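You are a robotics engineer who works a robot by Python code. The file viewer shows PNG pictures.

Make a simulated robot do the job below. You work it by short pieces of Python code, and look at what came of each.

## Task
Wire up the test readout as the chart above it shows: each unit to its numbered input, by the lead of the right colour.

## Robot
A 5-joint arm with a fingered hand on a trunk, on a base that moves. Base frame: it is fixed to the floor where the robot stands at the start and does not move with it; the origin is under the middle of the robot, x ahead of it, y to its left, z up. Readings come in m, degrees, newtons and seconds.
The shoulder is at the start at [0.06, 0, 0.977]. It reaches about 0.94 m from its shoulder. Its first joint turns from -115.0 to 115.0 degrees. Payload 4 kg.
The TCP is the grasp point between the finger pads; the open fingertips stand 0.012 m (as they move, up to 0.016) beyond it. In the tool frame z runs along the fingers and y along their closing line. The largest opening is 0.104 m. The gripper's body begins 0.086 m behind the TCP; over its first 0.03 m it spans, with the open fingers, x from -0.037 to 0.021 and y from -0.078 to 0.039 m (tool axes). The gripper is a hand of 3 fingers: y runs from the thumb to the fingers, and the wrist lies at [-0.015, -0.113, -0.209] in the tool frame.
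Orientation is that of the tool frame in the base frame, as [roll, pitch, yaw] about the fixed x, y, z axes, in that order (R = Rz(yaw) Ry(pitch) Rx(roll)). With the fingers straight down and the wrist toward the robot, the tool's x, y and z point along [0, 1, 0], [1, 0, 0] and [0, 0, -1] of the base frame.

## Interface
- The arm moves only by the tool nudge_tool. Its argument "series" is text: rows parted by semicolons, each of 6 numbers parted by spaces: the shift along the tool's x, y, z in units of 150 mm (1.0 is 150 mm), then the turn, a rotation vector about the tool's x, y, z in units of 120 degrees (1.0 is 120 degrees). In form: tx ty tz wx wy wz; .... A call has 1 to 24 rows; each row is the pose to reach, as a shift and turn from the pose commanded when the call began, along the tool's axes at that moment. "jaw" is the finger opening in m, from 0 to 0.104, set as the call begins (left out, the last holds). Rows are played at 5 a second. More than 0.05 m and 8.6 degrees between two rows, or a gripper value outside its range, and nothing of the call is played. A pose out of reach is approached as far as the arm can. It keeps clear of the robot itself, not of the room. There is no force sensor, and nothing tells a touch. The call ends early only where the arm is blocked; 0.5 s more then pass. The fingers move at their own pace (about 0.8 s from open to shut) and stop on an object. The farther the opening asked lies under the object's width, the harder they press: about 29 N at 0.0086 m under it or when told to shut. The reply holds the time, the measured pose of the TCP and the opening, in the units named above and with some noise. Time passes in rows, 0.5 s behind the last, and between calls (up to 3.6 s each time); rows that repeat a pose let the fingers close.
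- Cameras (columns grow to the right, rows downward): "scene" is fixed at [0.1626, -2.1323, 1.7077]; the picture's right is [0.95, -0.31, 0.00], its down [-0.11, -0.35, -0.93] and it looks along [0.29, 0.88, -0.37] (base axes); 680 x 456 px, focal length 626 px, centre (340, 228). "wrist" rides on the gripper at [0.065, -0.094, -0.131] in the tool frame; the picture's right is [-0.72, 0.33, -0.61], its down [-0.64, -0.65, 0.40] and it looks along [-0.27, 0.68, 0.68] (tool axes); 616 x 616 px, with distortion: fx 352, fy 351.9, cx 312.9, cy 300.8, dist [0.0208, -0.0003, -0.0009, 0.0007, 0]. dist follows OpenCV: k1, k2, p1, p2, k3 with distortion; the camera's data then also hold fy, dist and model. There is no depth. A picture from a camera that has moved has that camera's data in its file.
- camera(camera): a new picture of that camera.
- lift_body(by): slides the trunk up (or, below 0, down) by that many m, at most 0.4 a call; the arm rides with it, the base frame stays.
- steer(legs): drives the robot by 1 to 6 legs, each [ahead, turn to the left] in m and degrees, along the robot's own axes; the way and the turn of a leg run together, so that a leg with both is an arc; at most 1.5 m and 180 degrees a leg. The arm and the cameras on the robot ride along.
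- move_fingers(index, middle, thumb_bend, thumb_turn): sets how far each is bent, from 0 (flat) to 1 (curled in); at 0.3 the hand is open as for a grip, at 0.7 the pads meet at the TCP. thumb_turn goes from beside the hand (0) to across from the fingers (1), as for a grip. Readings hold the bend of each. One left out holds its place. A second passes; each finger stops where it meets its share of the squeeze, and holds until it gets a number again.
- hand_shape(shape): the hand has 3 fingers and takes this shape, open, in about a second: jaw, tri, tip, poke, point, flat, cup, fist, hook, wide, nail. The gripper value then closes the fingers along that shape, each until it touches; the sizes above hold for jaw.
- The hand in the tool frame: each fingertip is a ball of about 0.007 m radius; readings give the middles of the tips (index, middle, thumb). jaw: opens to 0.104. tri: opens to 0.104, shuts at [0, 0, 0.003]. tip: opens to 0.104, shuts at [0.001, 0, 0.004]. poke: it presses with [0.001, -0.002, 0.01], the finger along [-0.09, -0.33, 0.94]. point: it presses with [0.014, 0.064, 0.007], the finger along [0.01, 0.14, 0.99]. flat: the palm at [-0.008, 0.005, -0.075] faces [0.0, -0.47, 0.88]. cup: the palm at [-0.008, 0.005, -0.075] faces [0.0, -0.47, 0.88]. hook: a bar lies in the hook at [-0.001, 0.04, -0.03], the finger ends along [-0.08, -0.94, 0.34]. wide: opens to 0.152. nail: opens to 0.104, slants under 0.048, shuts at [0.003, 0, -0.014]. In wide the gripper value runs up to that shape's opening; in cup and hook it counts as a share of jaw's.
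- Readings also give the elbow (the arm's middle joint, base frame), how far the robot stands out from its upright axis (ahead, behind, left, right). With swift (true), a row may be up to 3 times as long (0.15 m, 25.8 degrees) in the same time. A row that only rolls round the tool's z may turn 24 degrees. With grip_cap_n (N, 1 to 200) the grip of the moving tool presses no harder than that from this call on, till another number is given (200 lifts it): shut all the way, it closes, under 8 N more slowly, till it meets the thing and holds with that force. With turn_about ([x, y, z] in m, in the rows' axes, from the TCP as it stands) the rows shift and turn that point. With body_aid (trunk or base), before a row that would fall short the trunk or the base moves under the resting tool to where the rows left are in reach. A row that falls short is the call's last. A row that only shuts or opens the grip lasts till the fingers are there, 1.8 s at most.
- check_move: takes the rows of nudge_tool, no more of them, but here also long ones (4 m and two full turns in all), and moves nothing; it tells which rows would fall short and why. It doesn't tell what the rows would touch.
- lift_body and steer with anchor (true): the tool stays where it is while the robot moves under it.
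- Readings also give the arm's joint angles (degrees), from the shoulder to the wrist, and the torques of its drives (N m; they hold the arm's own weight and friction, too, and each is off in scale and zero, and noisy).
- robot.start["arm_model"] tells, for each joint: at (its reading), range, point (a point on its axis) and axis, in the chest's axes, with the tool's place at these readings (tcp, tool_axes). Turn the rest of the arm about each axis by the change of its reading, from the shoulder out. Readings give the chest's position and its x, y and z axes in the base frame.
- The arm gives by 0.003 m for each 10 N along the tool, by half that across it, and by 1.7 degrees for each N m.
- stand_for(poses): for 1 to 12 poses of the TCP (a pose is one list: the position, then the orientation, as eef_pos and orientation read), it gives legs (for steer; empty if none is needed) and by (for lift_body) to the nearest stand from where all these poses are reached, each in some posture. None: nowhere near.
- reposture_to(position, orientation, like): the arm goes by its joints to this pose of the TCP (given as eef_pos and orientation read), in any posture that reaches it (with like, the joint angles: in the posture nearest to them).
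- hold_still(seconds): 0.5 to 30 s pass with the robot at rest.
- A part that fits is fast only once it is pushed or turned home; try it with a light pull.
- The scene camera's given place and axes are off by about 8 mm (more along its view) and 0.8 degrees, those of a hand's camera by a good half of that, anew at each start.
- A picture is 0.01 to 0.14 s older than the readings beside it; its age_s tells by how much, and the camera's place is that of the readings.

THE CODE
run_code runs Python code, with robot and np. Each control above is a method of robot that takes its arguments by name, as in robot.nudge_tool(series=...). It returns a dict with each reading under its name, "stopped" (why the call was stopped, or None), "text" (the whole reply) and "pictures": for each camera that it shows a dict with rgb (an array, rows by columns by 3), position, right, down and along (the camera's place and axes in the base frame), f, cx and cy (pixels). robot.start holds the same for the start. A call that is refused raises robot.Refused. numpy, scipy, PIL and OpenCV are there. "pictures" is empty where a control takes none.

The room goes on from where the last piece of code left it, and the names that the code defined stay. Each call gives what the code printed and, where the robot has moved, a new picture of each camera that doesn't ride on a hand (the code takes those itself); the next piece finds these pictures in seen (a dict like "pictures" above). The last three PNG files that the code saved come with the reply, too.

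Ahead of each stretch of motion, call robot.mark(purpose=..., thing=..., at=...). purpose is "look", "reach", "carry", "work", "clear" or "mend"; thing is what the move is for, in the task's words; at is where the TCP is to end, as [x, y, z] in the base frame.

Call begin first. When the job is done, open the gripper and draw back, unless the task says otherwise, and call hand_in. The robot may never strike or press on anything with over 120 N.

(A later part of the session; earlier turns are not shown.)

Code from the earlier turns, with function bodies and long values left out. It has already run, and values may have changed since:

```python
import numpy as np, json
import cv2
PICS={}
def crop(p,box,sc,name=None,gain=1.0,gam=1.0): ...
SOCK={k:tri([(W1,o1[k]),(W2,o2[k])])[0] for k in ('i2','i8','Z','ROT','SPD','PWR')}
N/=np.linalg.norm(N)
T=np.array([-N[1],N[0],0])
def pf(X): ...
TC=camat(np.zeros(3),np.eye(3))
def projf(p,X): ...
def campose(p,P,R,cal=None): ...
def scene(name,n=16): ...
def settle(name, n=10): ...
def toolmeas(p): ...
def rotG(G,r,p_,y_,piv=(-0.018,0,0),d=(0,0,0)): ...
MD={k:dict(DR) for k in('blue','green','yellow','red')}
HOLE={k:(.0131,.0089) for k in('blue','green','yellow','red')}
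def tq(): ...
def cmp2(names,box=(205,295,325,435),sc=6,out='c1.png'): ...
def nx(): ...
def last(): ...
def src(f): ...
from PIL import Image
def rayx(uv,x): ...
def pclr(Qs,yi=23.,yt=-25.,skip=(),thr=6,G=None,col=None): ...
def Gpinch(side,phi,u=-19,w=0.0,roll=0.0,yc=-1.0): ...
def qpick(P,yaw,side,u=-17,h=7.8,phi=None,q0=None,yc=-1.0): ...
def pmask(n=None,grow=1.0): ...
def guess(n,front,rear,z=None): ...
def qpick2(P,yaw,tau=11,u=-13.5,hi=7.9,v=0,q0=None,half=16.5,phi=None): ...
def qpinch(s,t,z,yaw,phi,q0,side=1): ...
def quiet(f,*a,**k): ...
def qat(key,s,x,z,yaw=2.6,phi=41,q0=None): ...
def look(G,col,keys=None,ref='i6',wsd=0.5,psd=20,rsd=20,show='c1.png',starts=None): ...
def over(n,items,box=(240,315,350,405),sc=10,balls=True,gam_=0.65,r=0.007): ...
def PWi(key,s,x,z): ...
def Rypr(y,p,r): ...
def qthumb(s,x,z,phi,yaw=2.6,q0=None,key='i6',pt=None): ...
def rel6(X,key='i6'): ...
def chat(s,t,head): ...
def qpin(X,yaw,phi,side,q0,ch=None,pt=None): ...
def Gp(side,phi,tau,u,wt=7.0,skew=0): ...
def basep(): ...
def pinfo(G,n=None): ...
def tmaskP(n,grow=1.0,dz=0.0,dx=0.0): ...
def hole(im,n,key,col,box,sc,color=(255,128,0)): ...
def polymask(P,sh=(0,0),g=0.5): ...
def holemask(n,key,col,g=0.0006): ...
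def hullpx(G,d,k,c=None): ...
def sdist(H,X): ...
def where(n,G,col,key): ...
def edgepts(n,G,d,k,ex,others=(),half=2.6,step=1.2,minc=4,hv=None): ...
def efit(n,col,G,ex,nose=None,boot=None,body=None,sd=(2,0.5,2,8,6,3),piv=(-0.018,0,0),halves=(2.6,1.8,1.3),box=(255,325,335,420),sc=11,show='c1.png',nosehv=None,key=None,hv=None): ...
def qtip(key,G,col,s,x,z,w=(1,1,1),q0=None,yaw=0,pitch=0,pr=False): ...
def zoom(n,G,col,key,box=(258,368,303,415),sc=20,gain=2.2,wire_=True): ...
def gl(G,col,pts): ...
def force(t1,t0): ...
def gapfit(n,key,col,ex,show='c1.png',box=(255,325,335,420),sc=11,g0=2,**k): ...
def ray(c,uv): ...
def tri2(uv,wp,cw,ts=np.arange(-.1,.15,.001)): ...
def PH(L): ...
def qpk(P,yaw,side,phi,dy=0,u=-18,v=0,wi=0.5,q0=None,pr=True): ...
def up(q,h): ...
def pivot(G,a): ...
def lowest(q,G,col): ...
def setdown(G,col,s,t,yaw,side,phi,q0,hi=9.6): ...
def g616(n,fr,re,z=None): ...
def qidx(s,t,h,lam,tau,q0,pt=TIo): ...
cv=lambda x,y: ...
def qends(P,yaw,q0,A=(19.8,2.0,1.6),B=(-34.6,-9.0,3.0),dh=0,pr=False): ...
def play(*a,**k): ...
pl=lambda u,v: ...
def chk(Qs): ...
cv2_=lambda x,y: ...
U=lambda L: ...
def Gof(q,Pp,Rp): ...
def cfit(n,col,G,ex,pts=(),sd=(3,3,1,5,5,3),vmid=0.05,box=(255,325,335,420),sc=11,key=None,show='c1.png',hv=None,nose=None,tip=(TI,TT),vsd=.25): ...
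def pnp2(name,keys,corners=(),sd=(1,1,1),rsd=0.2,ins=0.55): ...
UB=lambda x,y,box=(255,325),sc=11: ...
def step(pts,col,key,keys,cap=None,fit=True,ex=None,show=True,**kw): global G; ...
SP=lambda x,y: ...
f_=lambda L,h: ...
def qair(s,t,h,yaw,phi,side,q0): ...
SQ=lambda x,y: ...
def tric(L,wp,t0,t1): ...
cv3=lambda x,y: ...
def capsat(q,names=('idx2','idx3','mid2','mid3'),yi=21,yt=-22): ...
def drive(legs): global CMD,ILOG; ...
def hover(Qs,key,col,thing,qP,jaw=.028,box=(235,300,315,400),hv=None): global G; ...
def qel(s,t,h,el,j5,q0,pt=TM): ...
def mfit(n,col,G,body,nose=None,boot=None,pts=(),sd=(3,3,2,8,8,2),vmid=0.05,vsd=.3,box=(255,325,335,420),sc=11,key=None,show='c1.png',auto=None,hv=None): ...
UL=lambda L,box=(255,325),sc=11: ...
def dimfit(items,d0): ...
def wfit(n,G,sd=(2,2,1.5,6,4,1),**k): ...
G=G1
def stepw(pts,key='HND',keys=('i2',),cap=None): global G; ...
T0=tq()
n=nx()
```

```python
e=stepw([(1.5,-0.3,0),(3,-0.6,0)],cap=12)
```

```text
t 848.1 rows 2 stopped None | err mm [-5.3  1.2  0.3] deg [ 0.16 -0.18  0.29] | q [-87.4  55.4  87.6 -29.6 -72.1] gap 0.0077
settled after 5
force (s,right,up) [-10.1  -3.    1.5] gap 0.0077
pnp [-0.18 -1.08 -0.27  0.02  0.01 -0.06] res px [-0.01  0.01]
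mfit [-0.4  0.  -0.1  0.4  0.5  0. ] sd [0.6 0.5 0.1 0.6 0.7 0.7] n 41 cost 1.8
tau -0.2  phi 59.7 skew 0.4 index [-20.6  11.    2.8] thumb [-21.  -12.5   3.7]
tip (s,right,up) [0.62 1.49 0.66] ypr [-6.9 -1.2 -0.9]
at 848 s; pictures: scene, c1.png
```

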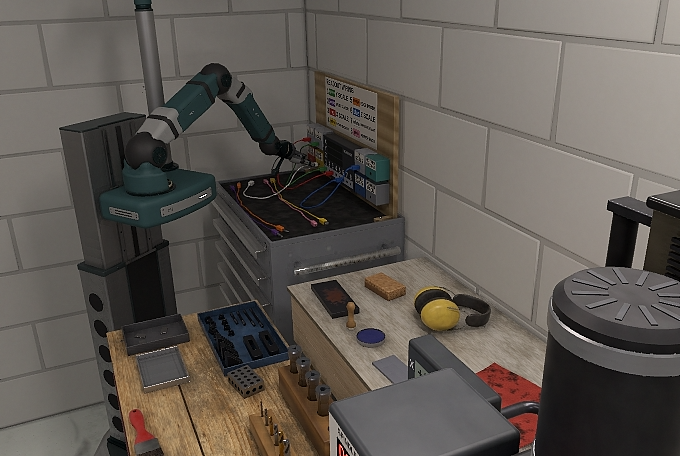

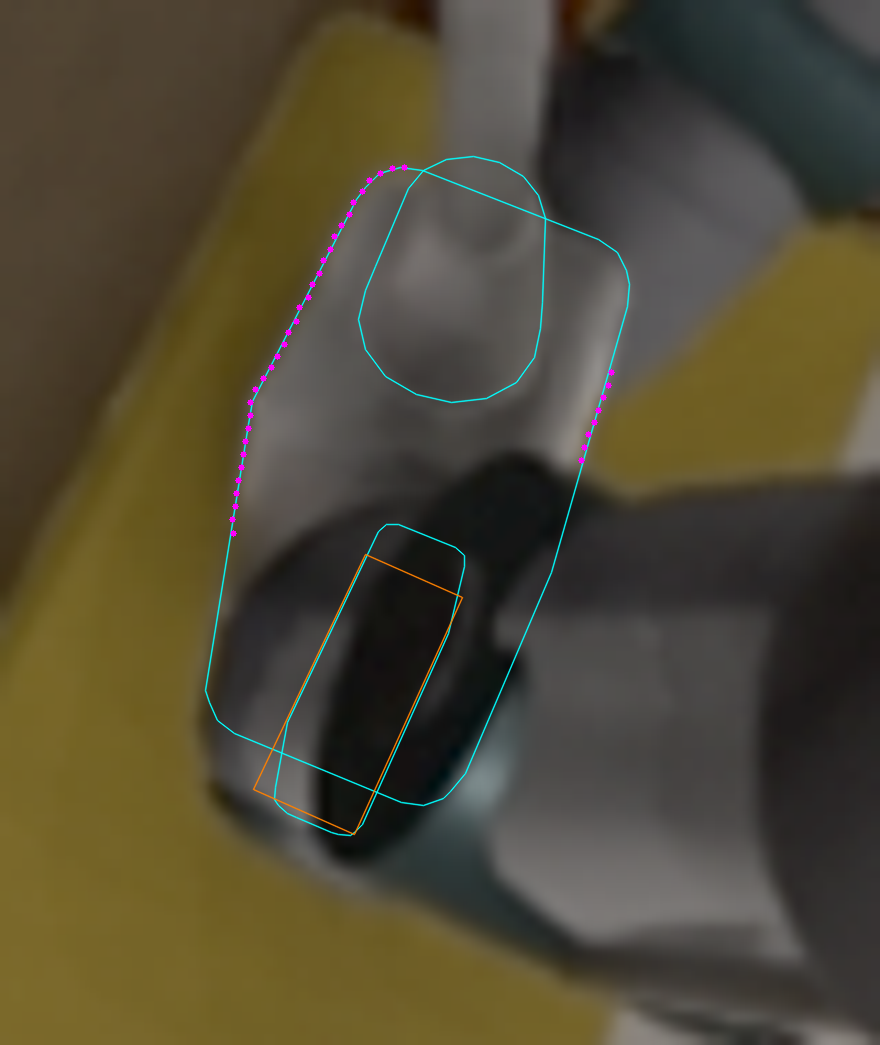

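```python
print(MD['white'],HOLE['white'],last() if callable(last) else last)
def enh(n,box=(265,328,320,388),sc=9,lo=None,hi=None):
    a=PICS[n]['rgb'].astype(float)[box[1]:box[3],box[0]:box[2]]
    g=a[...,2]; lo=20 if lo is None else lo; hi=110 if hi is None else hi
    g=np.clip((g-lo)/(hi-lo),0,1)*255
    return np.array(Image.fromarray(g.astype(np.uint8)).resize((g.shape[1]*sc,g.shape[0]*sc),Image.BICUBIC))
ns=['w%d'%i for i in range(432,440)]
for k in ns: print(k, PICS[k].get('t'), (pf(toolmeas(PICS[k])[0])*1000).round(1))
Image.fromarray(np.vstack([np.hstack([enh(k) for k in ns[:4]]),np.hstack([enh(k) for k in ns[4:]])])).save('c1.png')
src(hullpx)
```

```text
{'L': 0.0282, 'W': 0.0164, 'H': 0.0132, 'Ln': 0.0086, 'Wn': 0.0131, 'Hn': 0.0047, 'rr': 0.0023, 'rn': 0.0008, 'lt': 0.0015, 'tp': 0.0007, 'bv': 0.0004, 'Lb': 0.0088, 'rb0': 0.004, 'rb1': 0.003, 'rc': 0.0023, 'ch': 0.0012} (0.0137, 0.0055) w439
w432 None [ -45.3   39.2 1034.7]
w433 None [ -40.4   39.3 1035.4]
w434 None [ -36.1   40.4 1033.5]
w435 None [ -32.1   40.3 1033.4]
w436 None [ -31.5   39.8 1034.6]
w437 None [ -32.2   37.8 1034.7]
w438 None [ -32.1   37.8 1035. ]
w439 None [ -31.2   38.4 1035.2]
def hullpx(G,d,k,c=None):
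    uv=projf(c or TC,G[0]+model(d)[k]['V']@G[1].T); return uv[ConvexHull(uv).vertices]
at 848 s; pictures: c1.png
```

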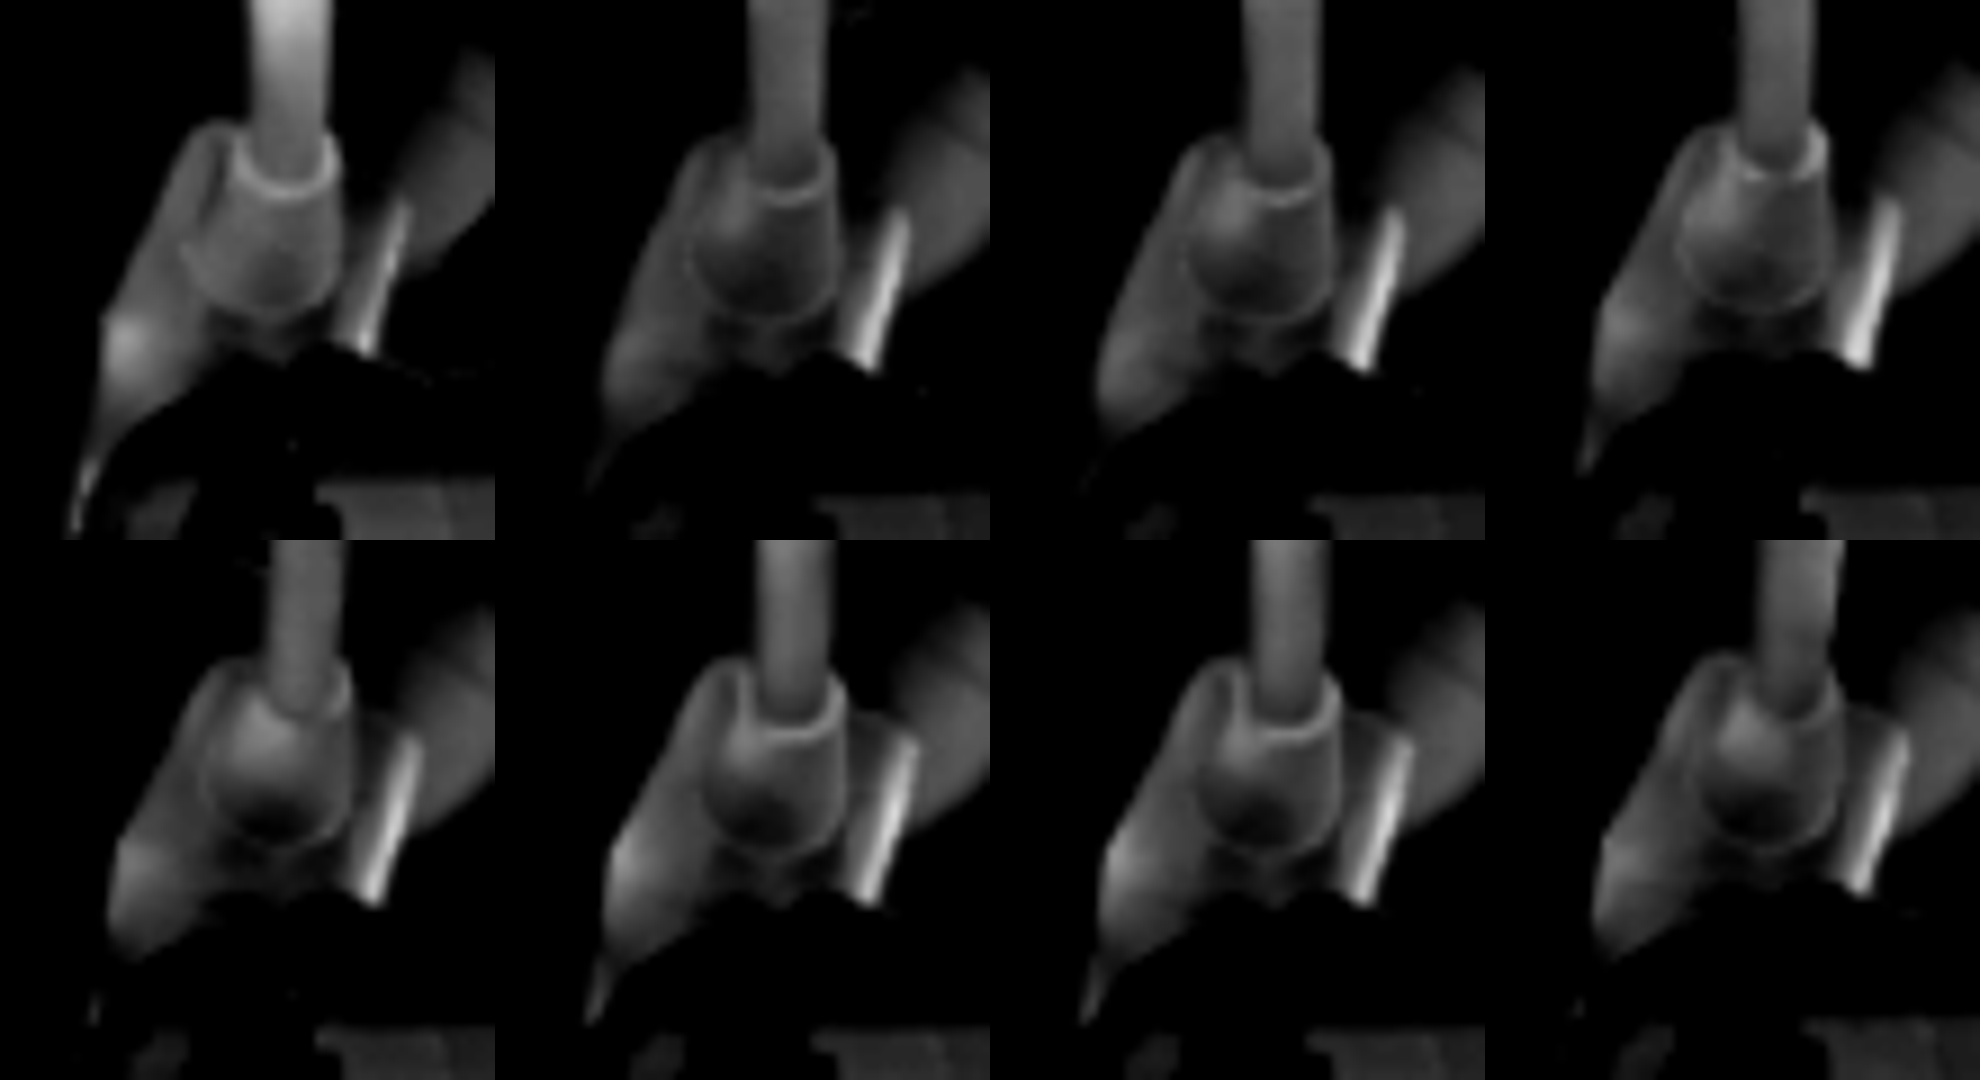

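```python
def circ(G,d,u,r,n=60):
    a=np.linspace(0,2*np.pi,n); return projf(TC,G[0]+np.c_[np.full(n,u),r*np.cos(a),r*np.sin(a)]@G[1].T)
def enh2(n,G=None,box=(280,334,315,372),sc=26,lo=25,hi=95):
    g=enh(n,box,sc,lo,hi); im=np.dstack([g]*3).copy(); px=lambda U:np.round((U-box[:2]+.5)*sc).astype(np.int32)
    if G is not None:
        d=MD['white']
        for u,r in ((-d['L'],d['rb0']),(-d['L']-d['Lb'],d['rb1'])): 
            for p_ in px(circ(G,d,u,r)): cv2.circle(im,tuple(int(a) for a in p_),2,(0,255,255),-1)
    return im
Image.fromarray(np.hstack([enh2('w434'),enh2('w436')])).save('c1.png')
Image.fromarray(np.hstack([enh2('w438'),enh2('w439',G)])).save('c2.png')
```

```text
at 848 s; pictures: c1.png, c2.png
```

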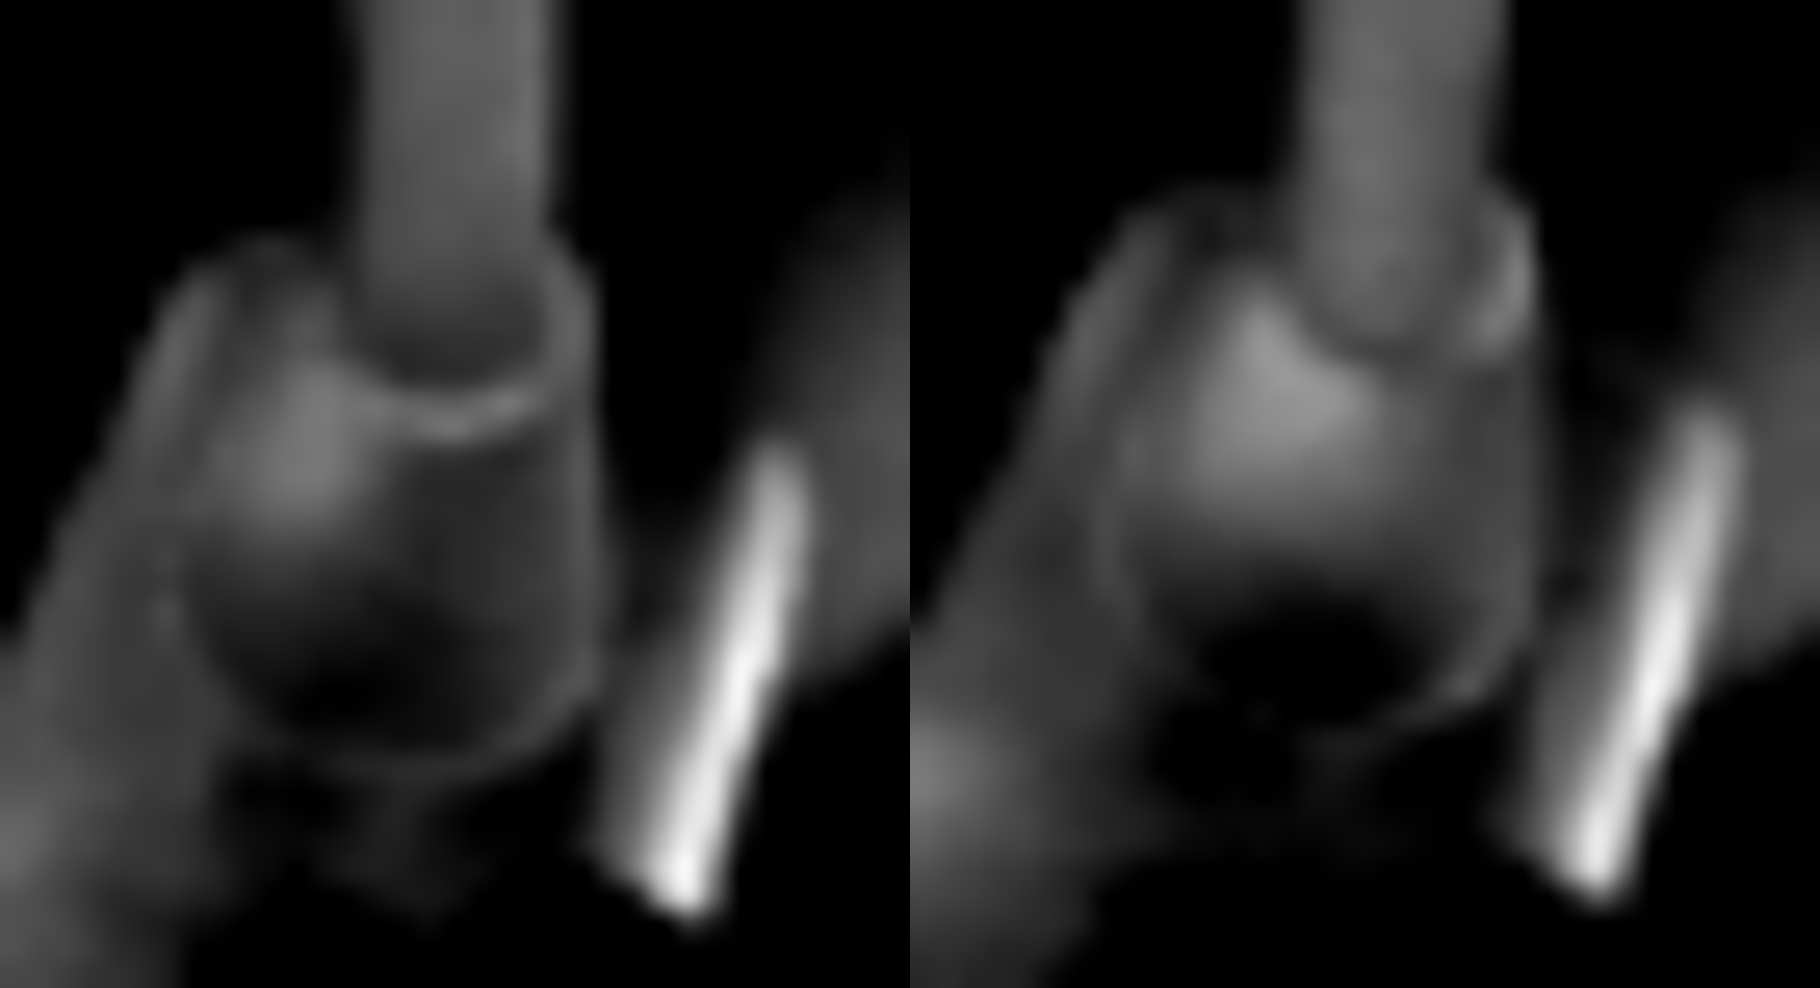

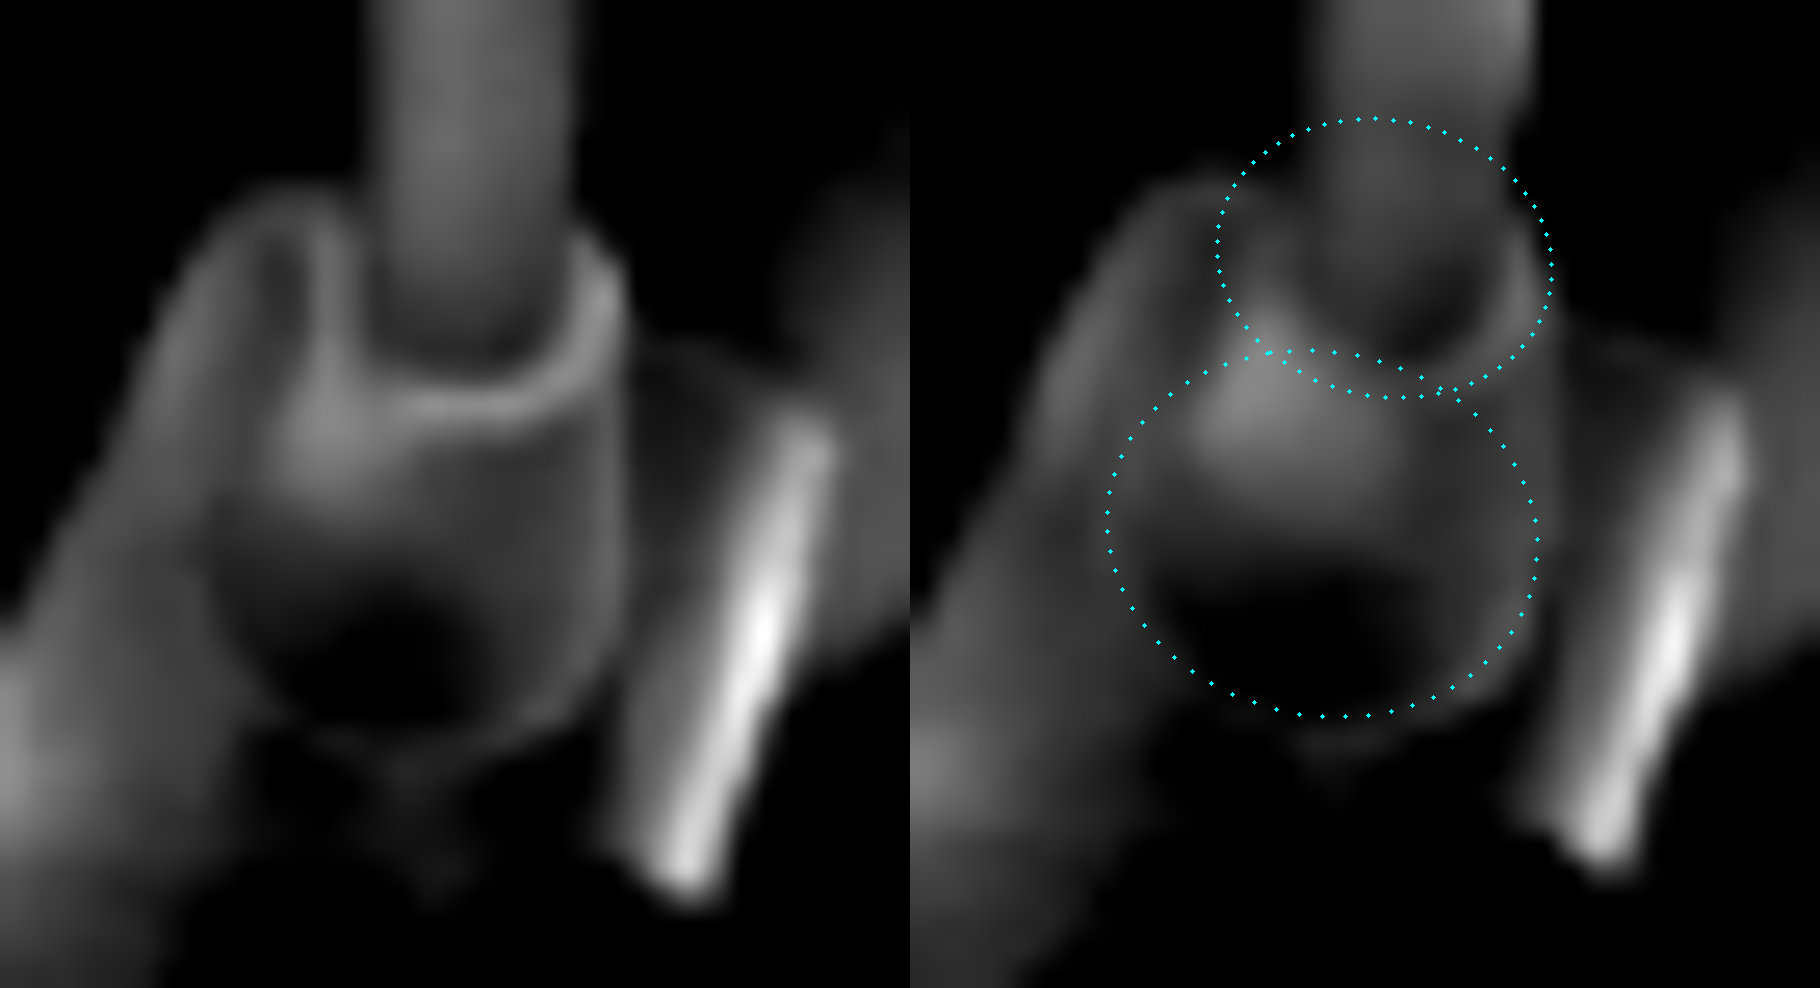

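```python
c_=[]
for k,p in PICS.items():
    if not k.startswith('w'): continue
    try:
        c=campose(p,*toolmeas(p))
    except Exception as e: continue
    for key in ('HND','i7'):
        d=SOCK[key]-c['position']; u=projf(c,SOCK[key])[0]
        if d@c['along']>0.05 and 30<u[0]<586 and 30<u[1]<586:
            r=np.linalg.norm(d); c_.append((key,k,r,d@N/r,u))
out=[]
for key in ('HND','i7'):
    L=[a for a in c_ if a[0]==key]; L.sort(key=lambda a:-a[3]/a[2]**2)
    sel=[];
    for a in L:
        if all(np.linalg.norm(a[4]-b[4])>12 for b in sel): sel.append(a)
        if len(sel)==8: break
    print([(a[1],round(a[2],3),round(a[3],2),a[4].round()) for a in sel])
    out.append(np.hstack([np.array(crop(PICS[a[1]],(int(a[4][0])-24,int(a[4][1])-24,int(a[4][0])+24,int(a[4][1])+24),5,gam=.55)) for a in sel]))
Image.fromarray(np.vstack(out)).save('c1.png')
```

```text
[('w235', np.float64(0.121), np.float64(0.4), array([ 75., 500.])), ('w230', np.float64(0.121), np.float64(0.38), array([ 75., 482.])), ('w436', np.float64(0.203), np.float64(0.93), array([287., 390.])), ('w240', np.float64(0.129), np.float64(0.37), array([ 92., 478.])), ('w231', np.float64(0.128), np.float64(0.35), array([ 91., 464.])), ('w373', np.float64(0.217), np.float64(0.98), array([268., 567.])), ('w409', np.float64(0.206), np.float64(0.89), array([ 34., 461.])), ('w11', np.float64(0.157), np.float64(0.5), array([529., 171.]))]
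[('w336', np.float64(0.119), np.float64(0.53), array([226., 483.])), ('w267', np.float64(0.132), np.float64(0.56), array([250., 566.])), ('w321', np.float64(0.113), np.float64(0.41), array([253., 466.])), ('w263', np.float64(0.131), np.float64(0.53), array([266., 549.])), ('w56', np.float64(0.15), np.float64(0.68), array([450., 511.])), ('w301', np.float64(0.115), np.float64(0.4), array([258., 481.])), ('w260', np.float64(0.129), np.float64(0.5), array([276., 539.])), ('w335', np.float64(0.129), np.float64(0.5), array([235., 469.]))]
at 848 s; pictures: c1.png
```

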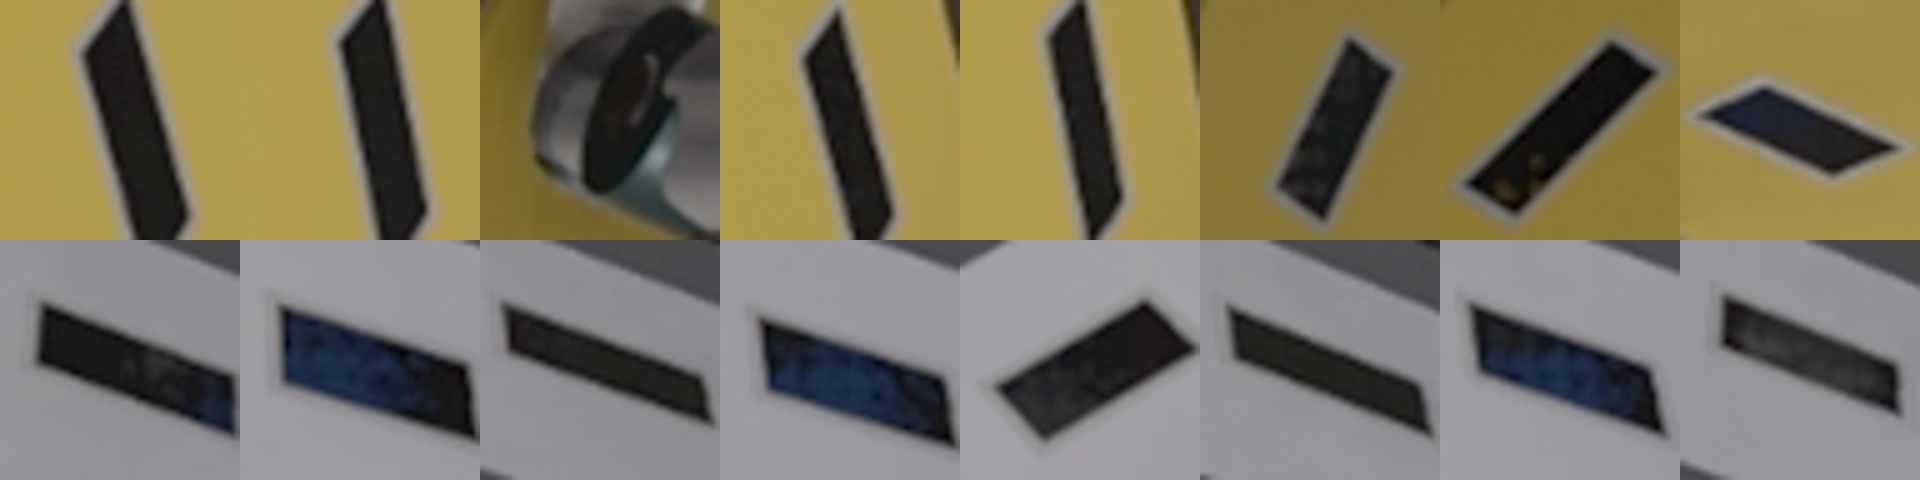

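```python
def rect(n,key,R=(-45,45,-30,50),sc=10,gam=.6):
    p=PICS[n]; c=campose(p,*toolmeas(p)); xs=np.arange(R[0],R[1],1/sc); zs=np.arange(R[3],R[2],-1/sc); Xg,Zg=np.meshgrid(xs,zs)
    X=SOCK[key]-Xg.ravel()[:,None]*T/1000+Zg.ravel()[:,None]*np.array([0,0,1])/1000; uv=projf(c,X).astype(np.float32).reshape(Xg.shape+(2,))
    im=cv2.remap(p['rgb'].astype(np.float32),uv[...,0],uv[...,1],cv2.INTER_CUBIC); im=(255*np.clip(im/255,0,1)**gam).astype(np.uint8).copy()
    for x in range(-40,41,10): cv2.line(im,(int((x-R[0])*sc),0),(int((x-R[0])*sc),im.shape[0]),(0,255,255) if x==0 else (90,140,140),1)
    for z in range(-30,51,10): cv2.line(im,(0,int((R[3]-z)*sc)),(im.shape[1],int((R[3]-z)*sc)),(0,255,255) if z==0 else (90,140,140),1)
    return im
Image.fromarray(np.vstack([np.hstack([rect('w11','HND'),rect('w373','HND')]),np.hstack([rect('w409','HND'),rect('w439','HND')])])).save('c1.png')
```

```text
at 848 s; pictures: c1.png
```

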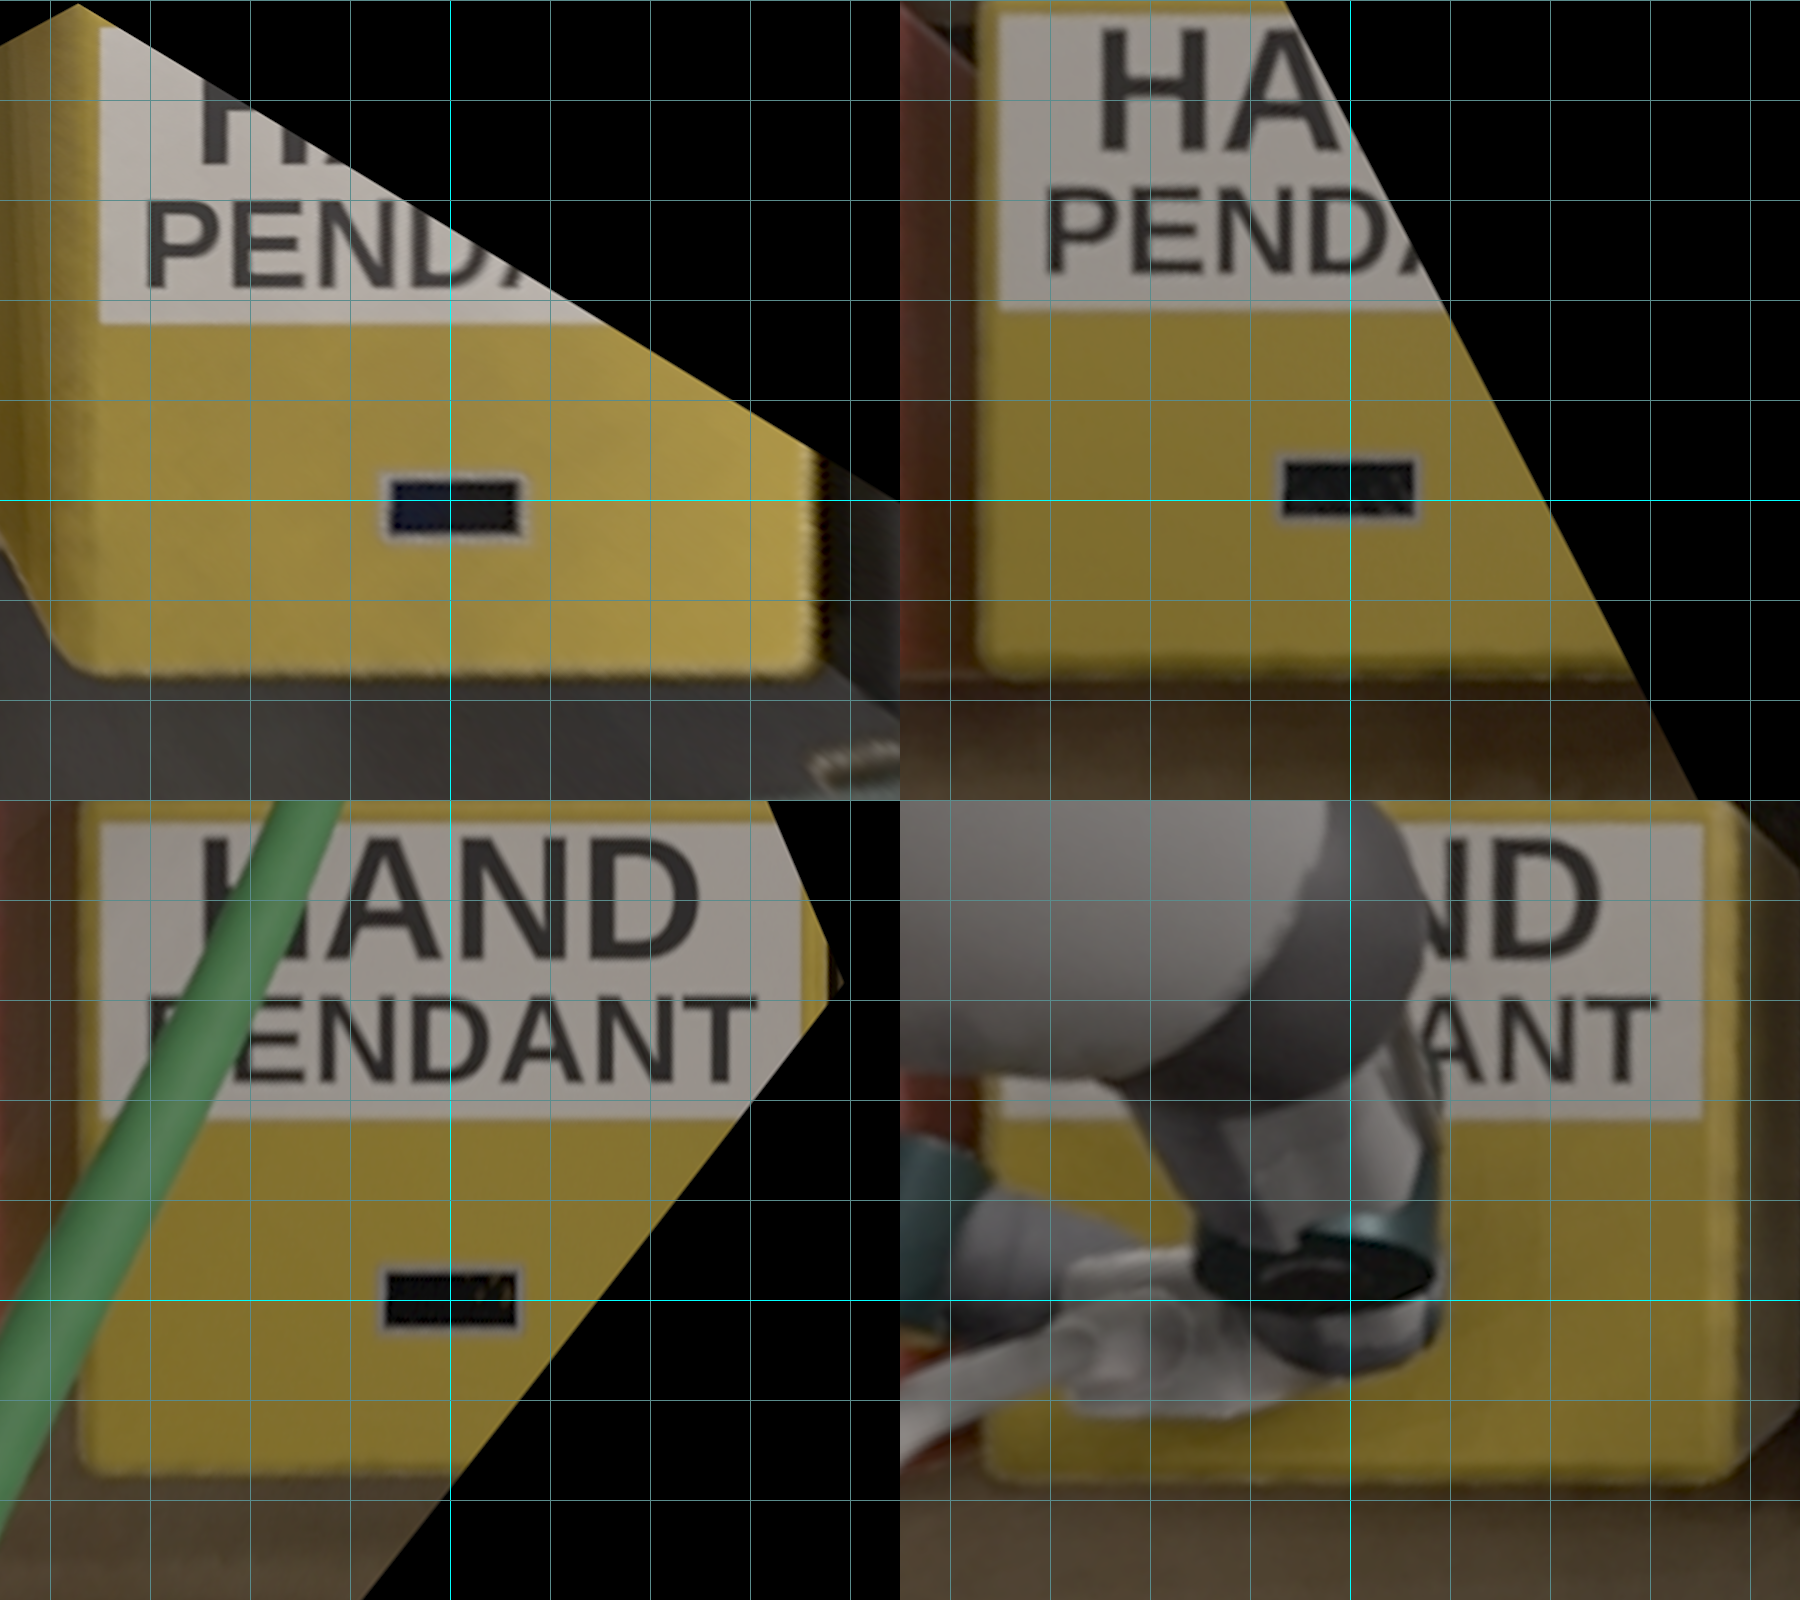

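```python
bx=(264,358,290,404); sc=19
def v(n,G=None):
    im=np.array(crop(PICS[n],bx,sc,gain=1.8,gam=.8)).copy(); px=lambda U:np.round((U-bx[:2]+.5)*sc).astype(np.int32)
    if G is not None:
        for dy,cc in ((-3,(255,0,0)),(0,(0,255,255)),(3,(0,255,0))):
            g=rotG(G,0,0,dy,piv=(-.028,0,0)) 
            cv2.polylines(im,[px(hullpx(g,MD['white'],0))],True,cc,1,cv2.LINE_AA)
    return im
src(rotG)
Image.fromarray(np.hstack([v('w432'),v('w438'),v('w439'),v('w439',G)])).save('c1.png')
```

```text
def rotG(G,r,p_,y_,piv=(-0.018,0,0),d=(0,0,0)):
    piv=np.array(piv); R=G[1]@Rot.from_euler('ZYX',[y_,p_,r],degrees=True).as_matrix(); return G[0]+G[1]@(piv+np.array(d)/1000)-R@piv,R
at 848 s; pictures: c1.png
```

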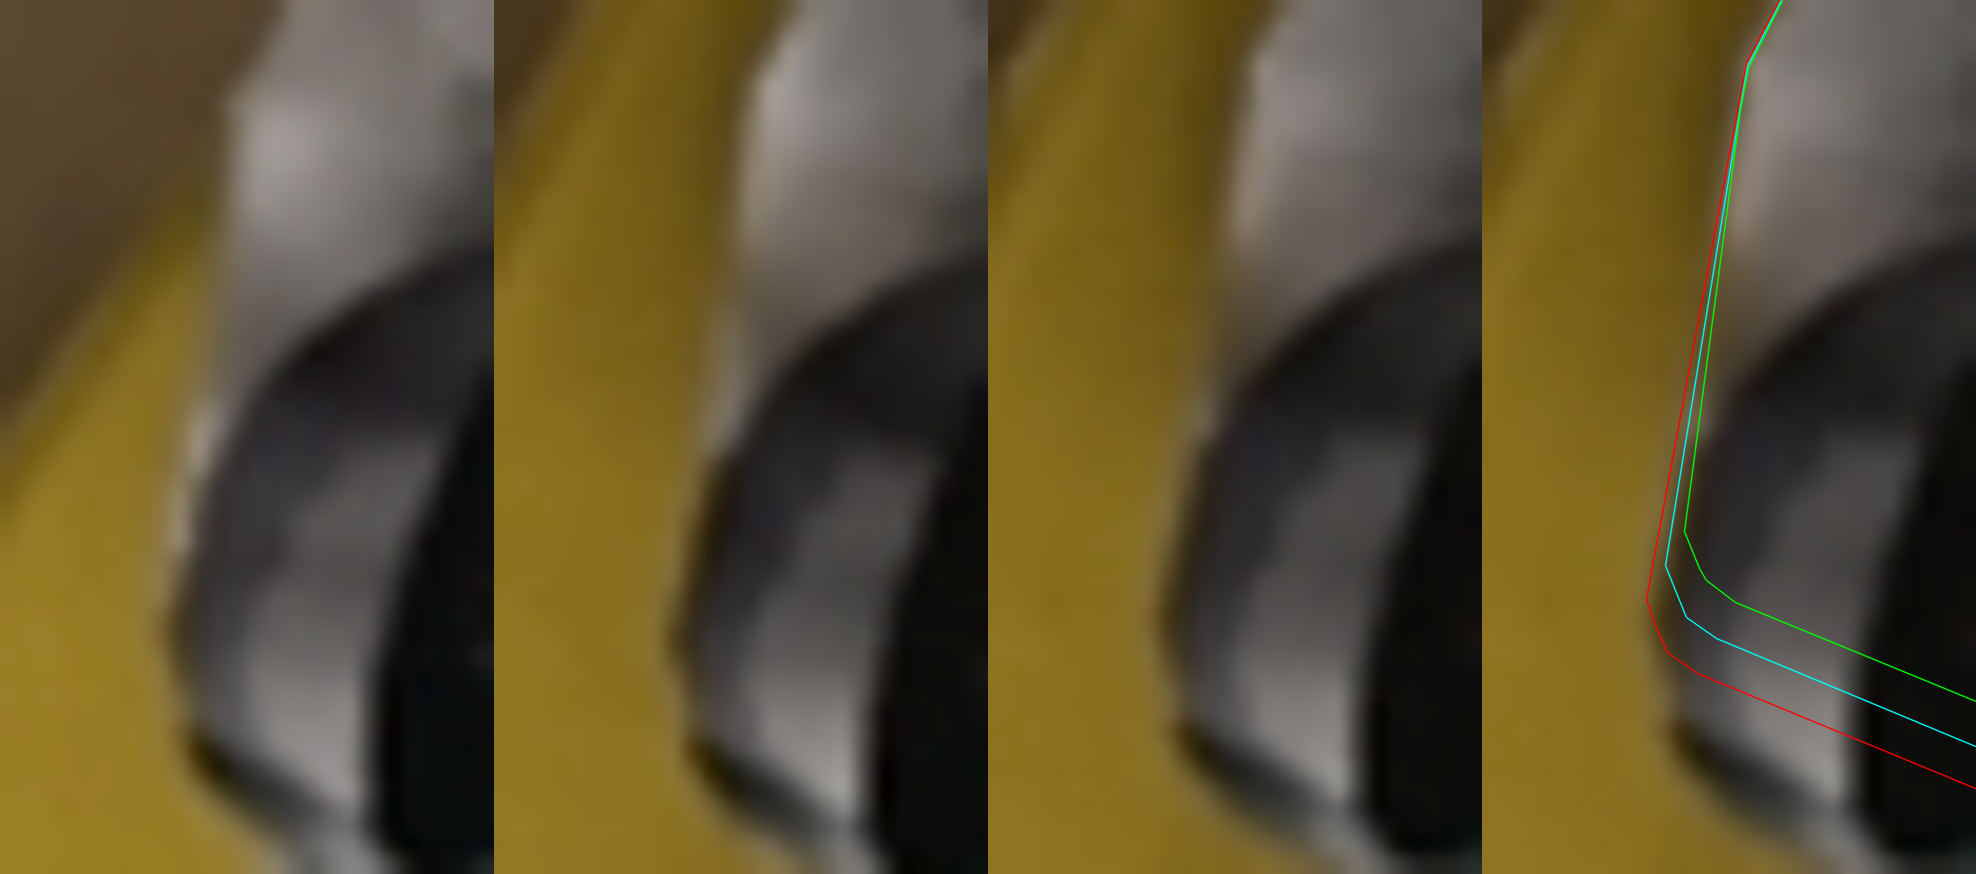

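```python
ns=['w%d'%i for i in range(424,432)]
for k in ns: print(k,(pf(toolmeas(PICS[k])[0])*1000).round(1))
Image.fromarray(np.vstack([np.hstack([np.array(crop(PICS[k],(245,315,325,420),6,gam=.7)) for k in ns[:4]]),np.hstack([np.array(crop(PICS[k],(245,315,325,420),6,gam=.7)) for k in ns[4:]])])).save('c1.png')
```

```text
w424 [-260.8 -368.9 1015.5]
w425 [-456.9  -96.4 1015.1]
w426 [-256.9 -357.4  995.3]
w427 [-257.  -356.   973.7]
w428 [-256.6 -355.6  971.9]
w429 [-102.4 -245.2 1524.7]
w430 [-423.9  122.9 1161.1]
w431 [-228.1 -150.8 1161.7]
at 848 s; pictures: c1.png
```

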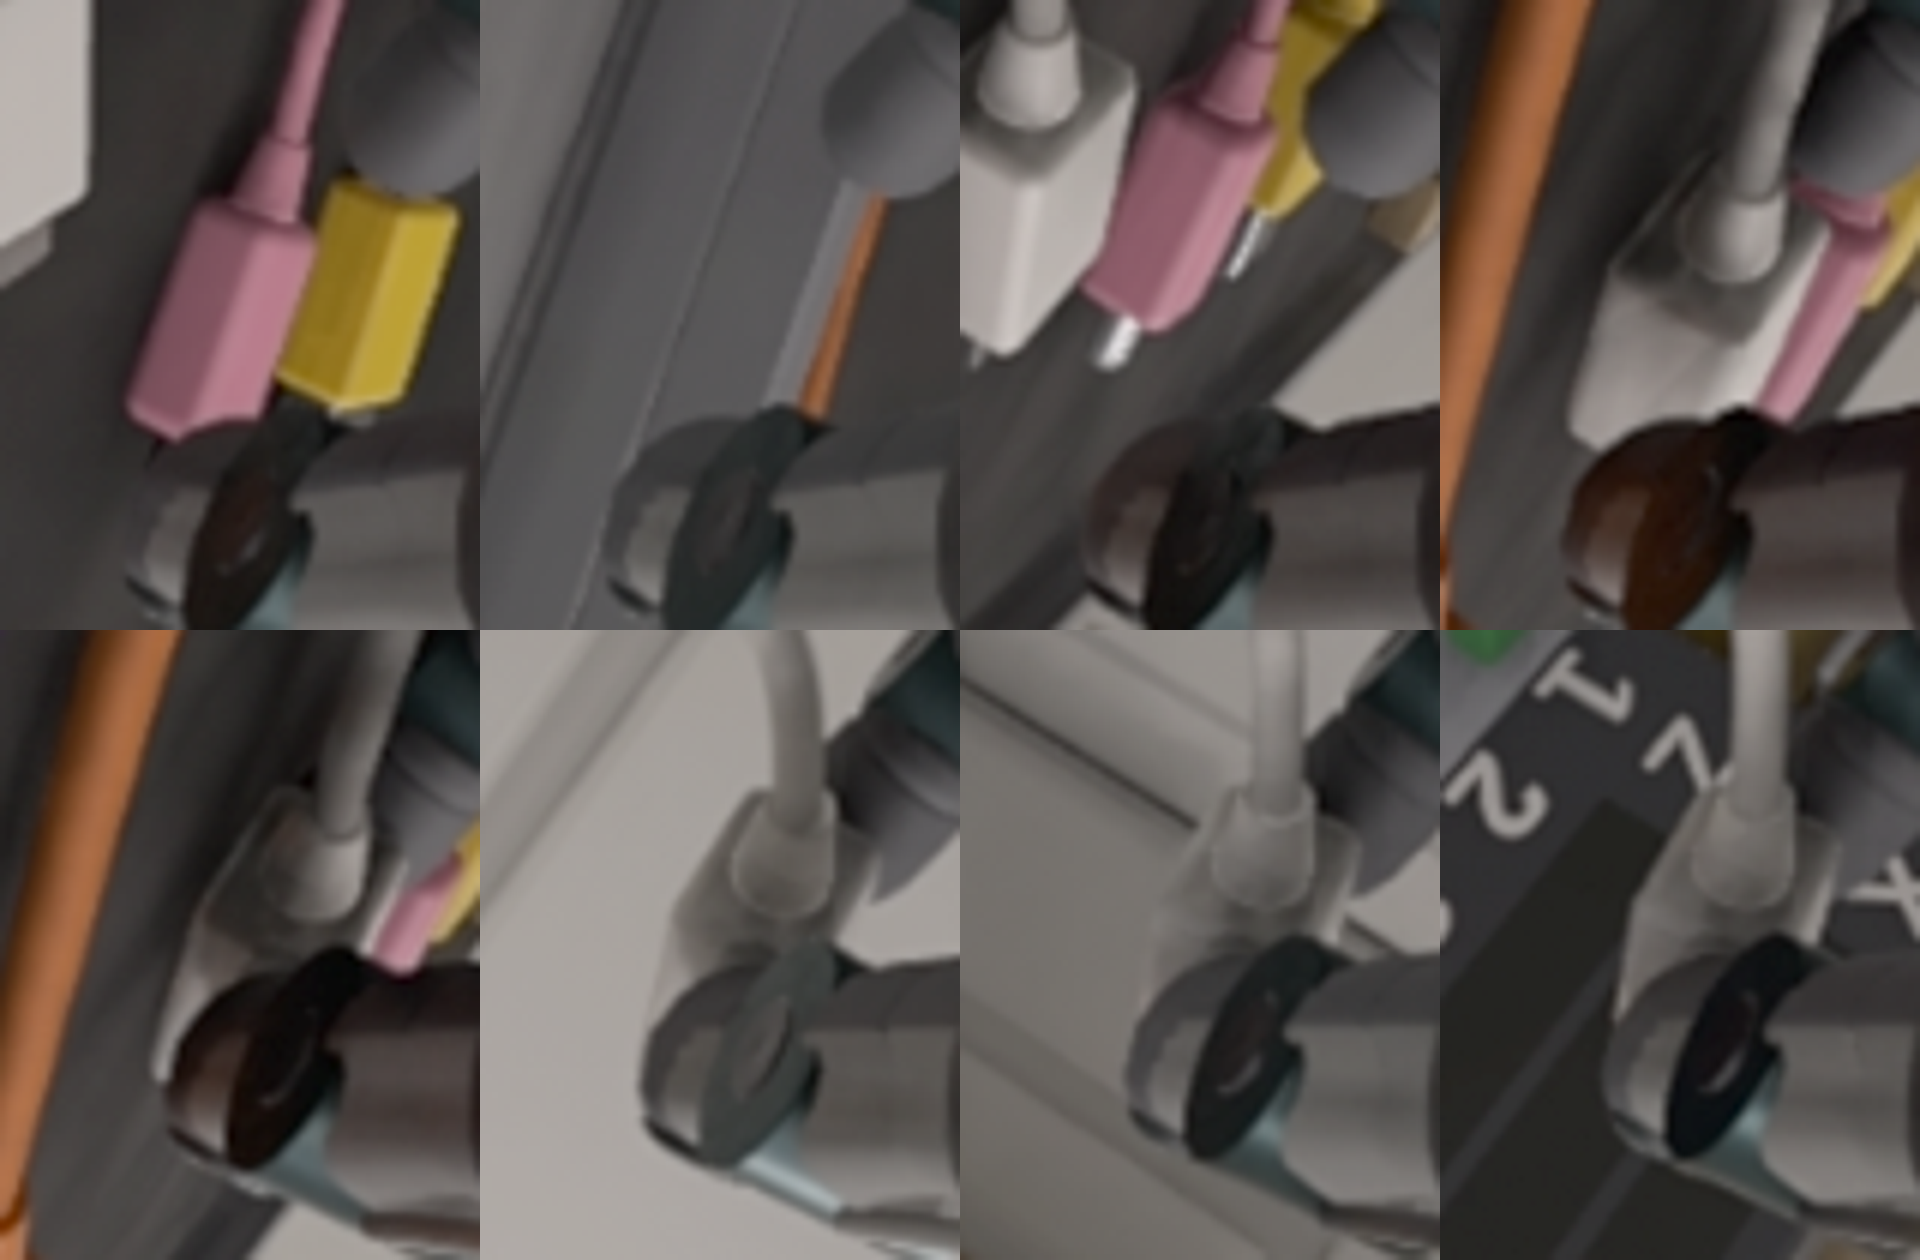

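```python
def e3(n,box,sc=18):
    a=PICS[n]['rgb'].astype(float)[box[1]:box[3],box[0]:box[2]].mean(2); lo,hi=np.percentile(a,[3,97]); 
    a=cv2.resize(a,None,fx=sc,fy=sc,interpolation=cv2.INTER_CUBIC); b=cv2.GaussianBlur(a,(0,0),sc*2.0); g=np.clip(128+(a-b)*7,0,255).astype(np.uint8); im=np.dstack([g]*3).copy()
    for y in range(box[1],box[3],5): cv2.line(im,(0,int((y-box[1]+.5)*sc)),(25,int((y-box[1]+.5)*sc)),(255,255,0),1); cv2.putText(im,str(y),(28,int((y-box[1]+.5)*sc)+5),0,.5,(255,255,0),1)
    return im
B=(280,334,315,372)
Image.fromarray(np.vstack([np.hstack([e3(k,B) for k in ('w427','w428','w430')]),np.hstack([e3(k,B) for k in ('w434','w438','w439')])])).save('c1.png')
```

```text
at 848 s; pictures: c1.png
```

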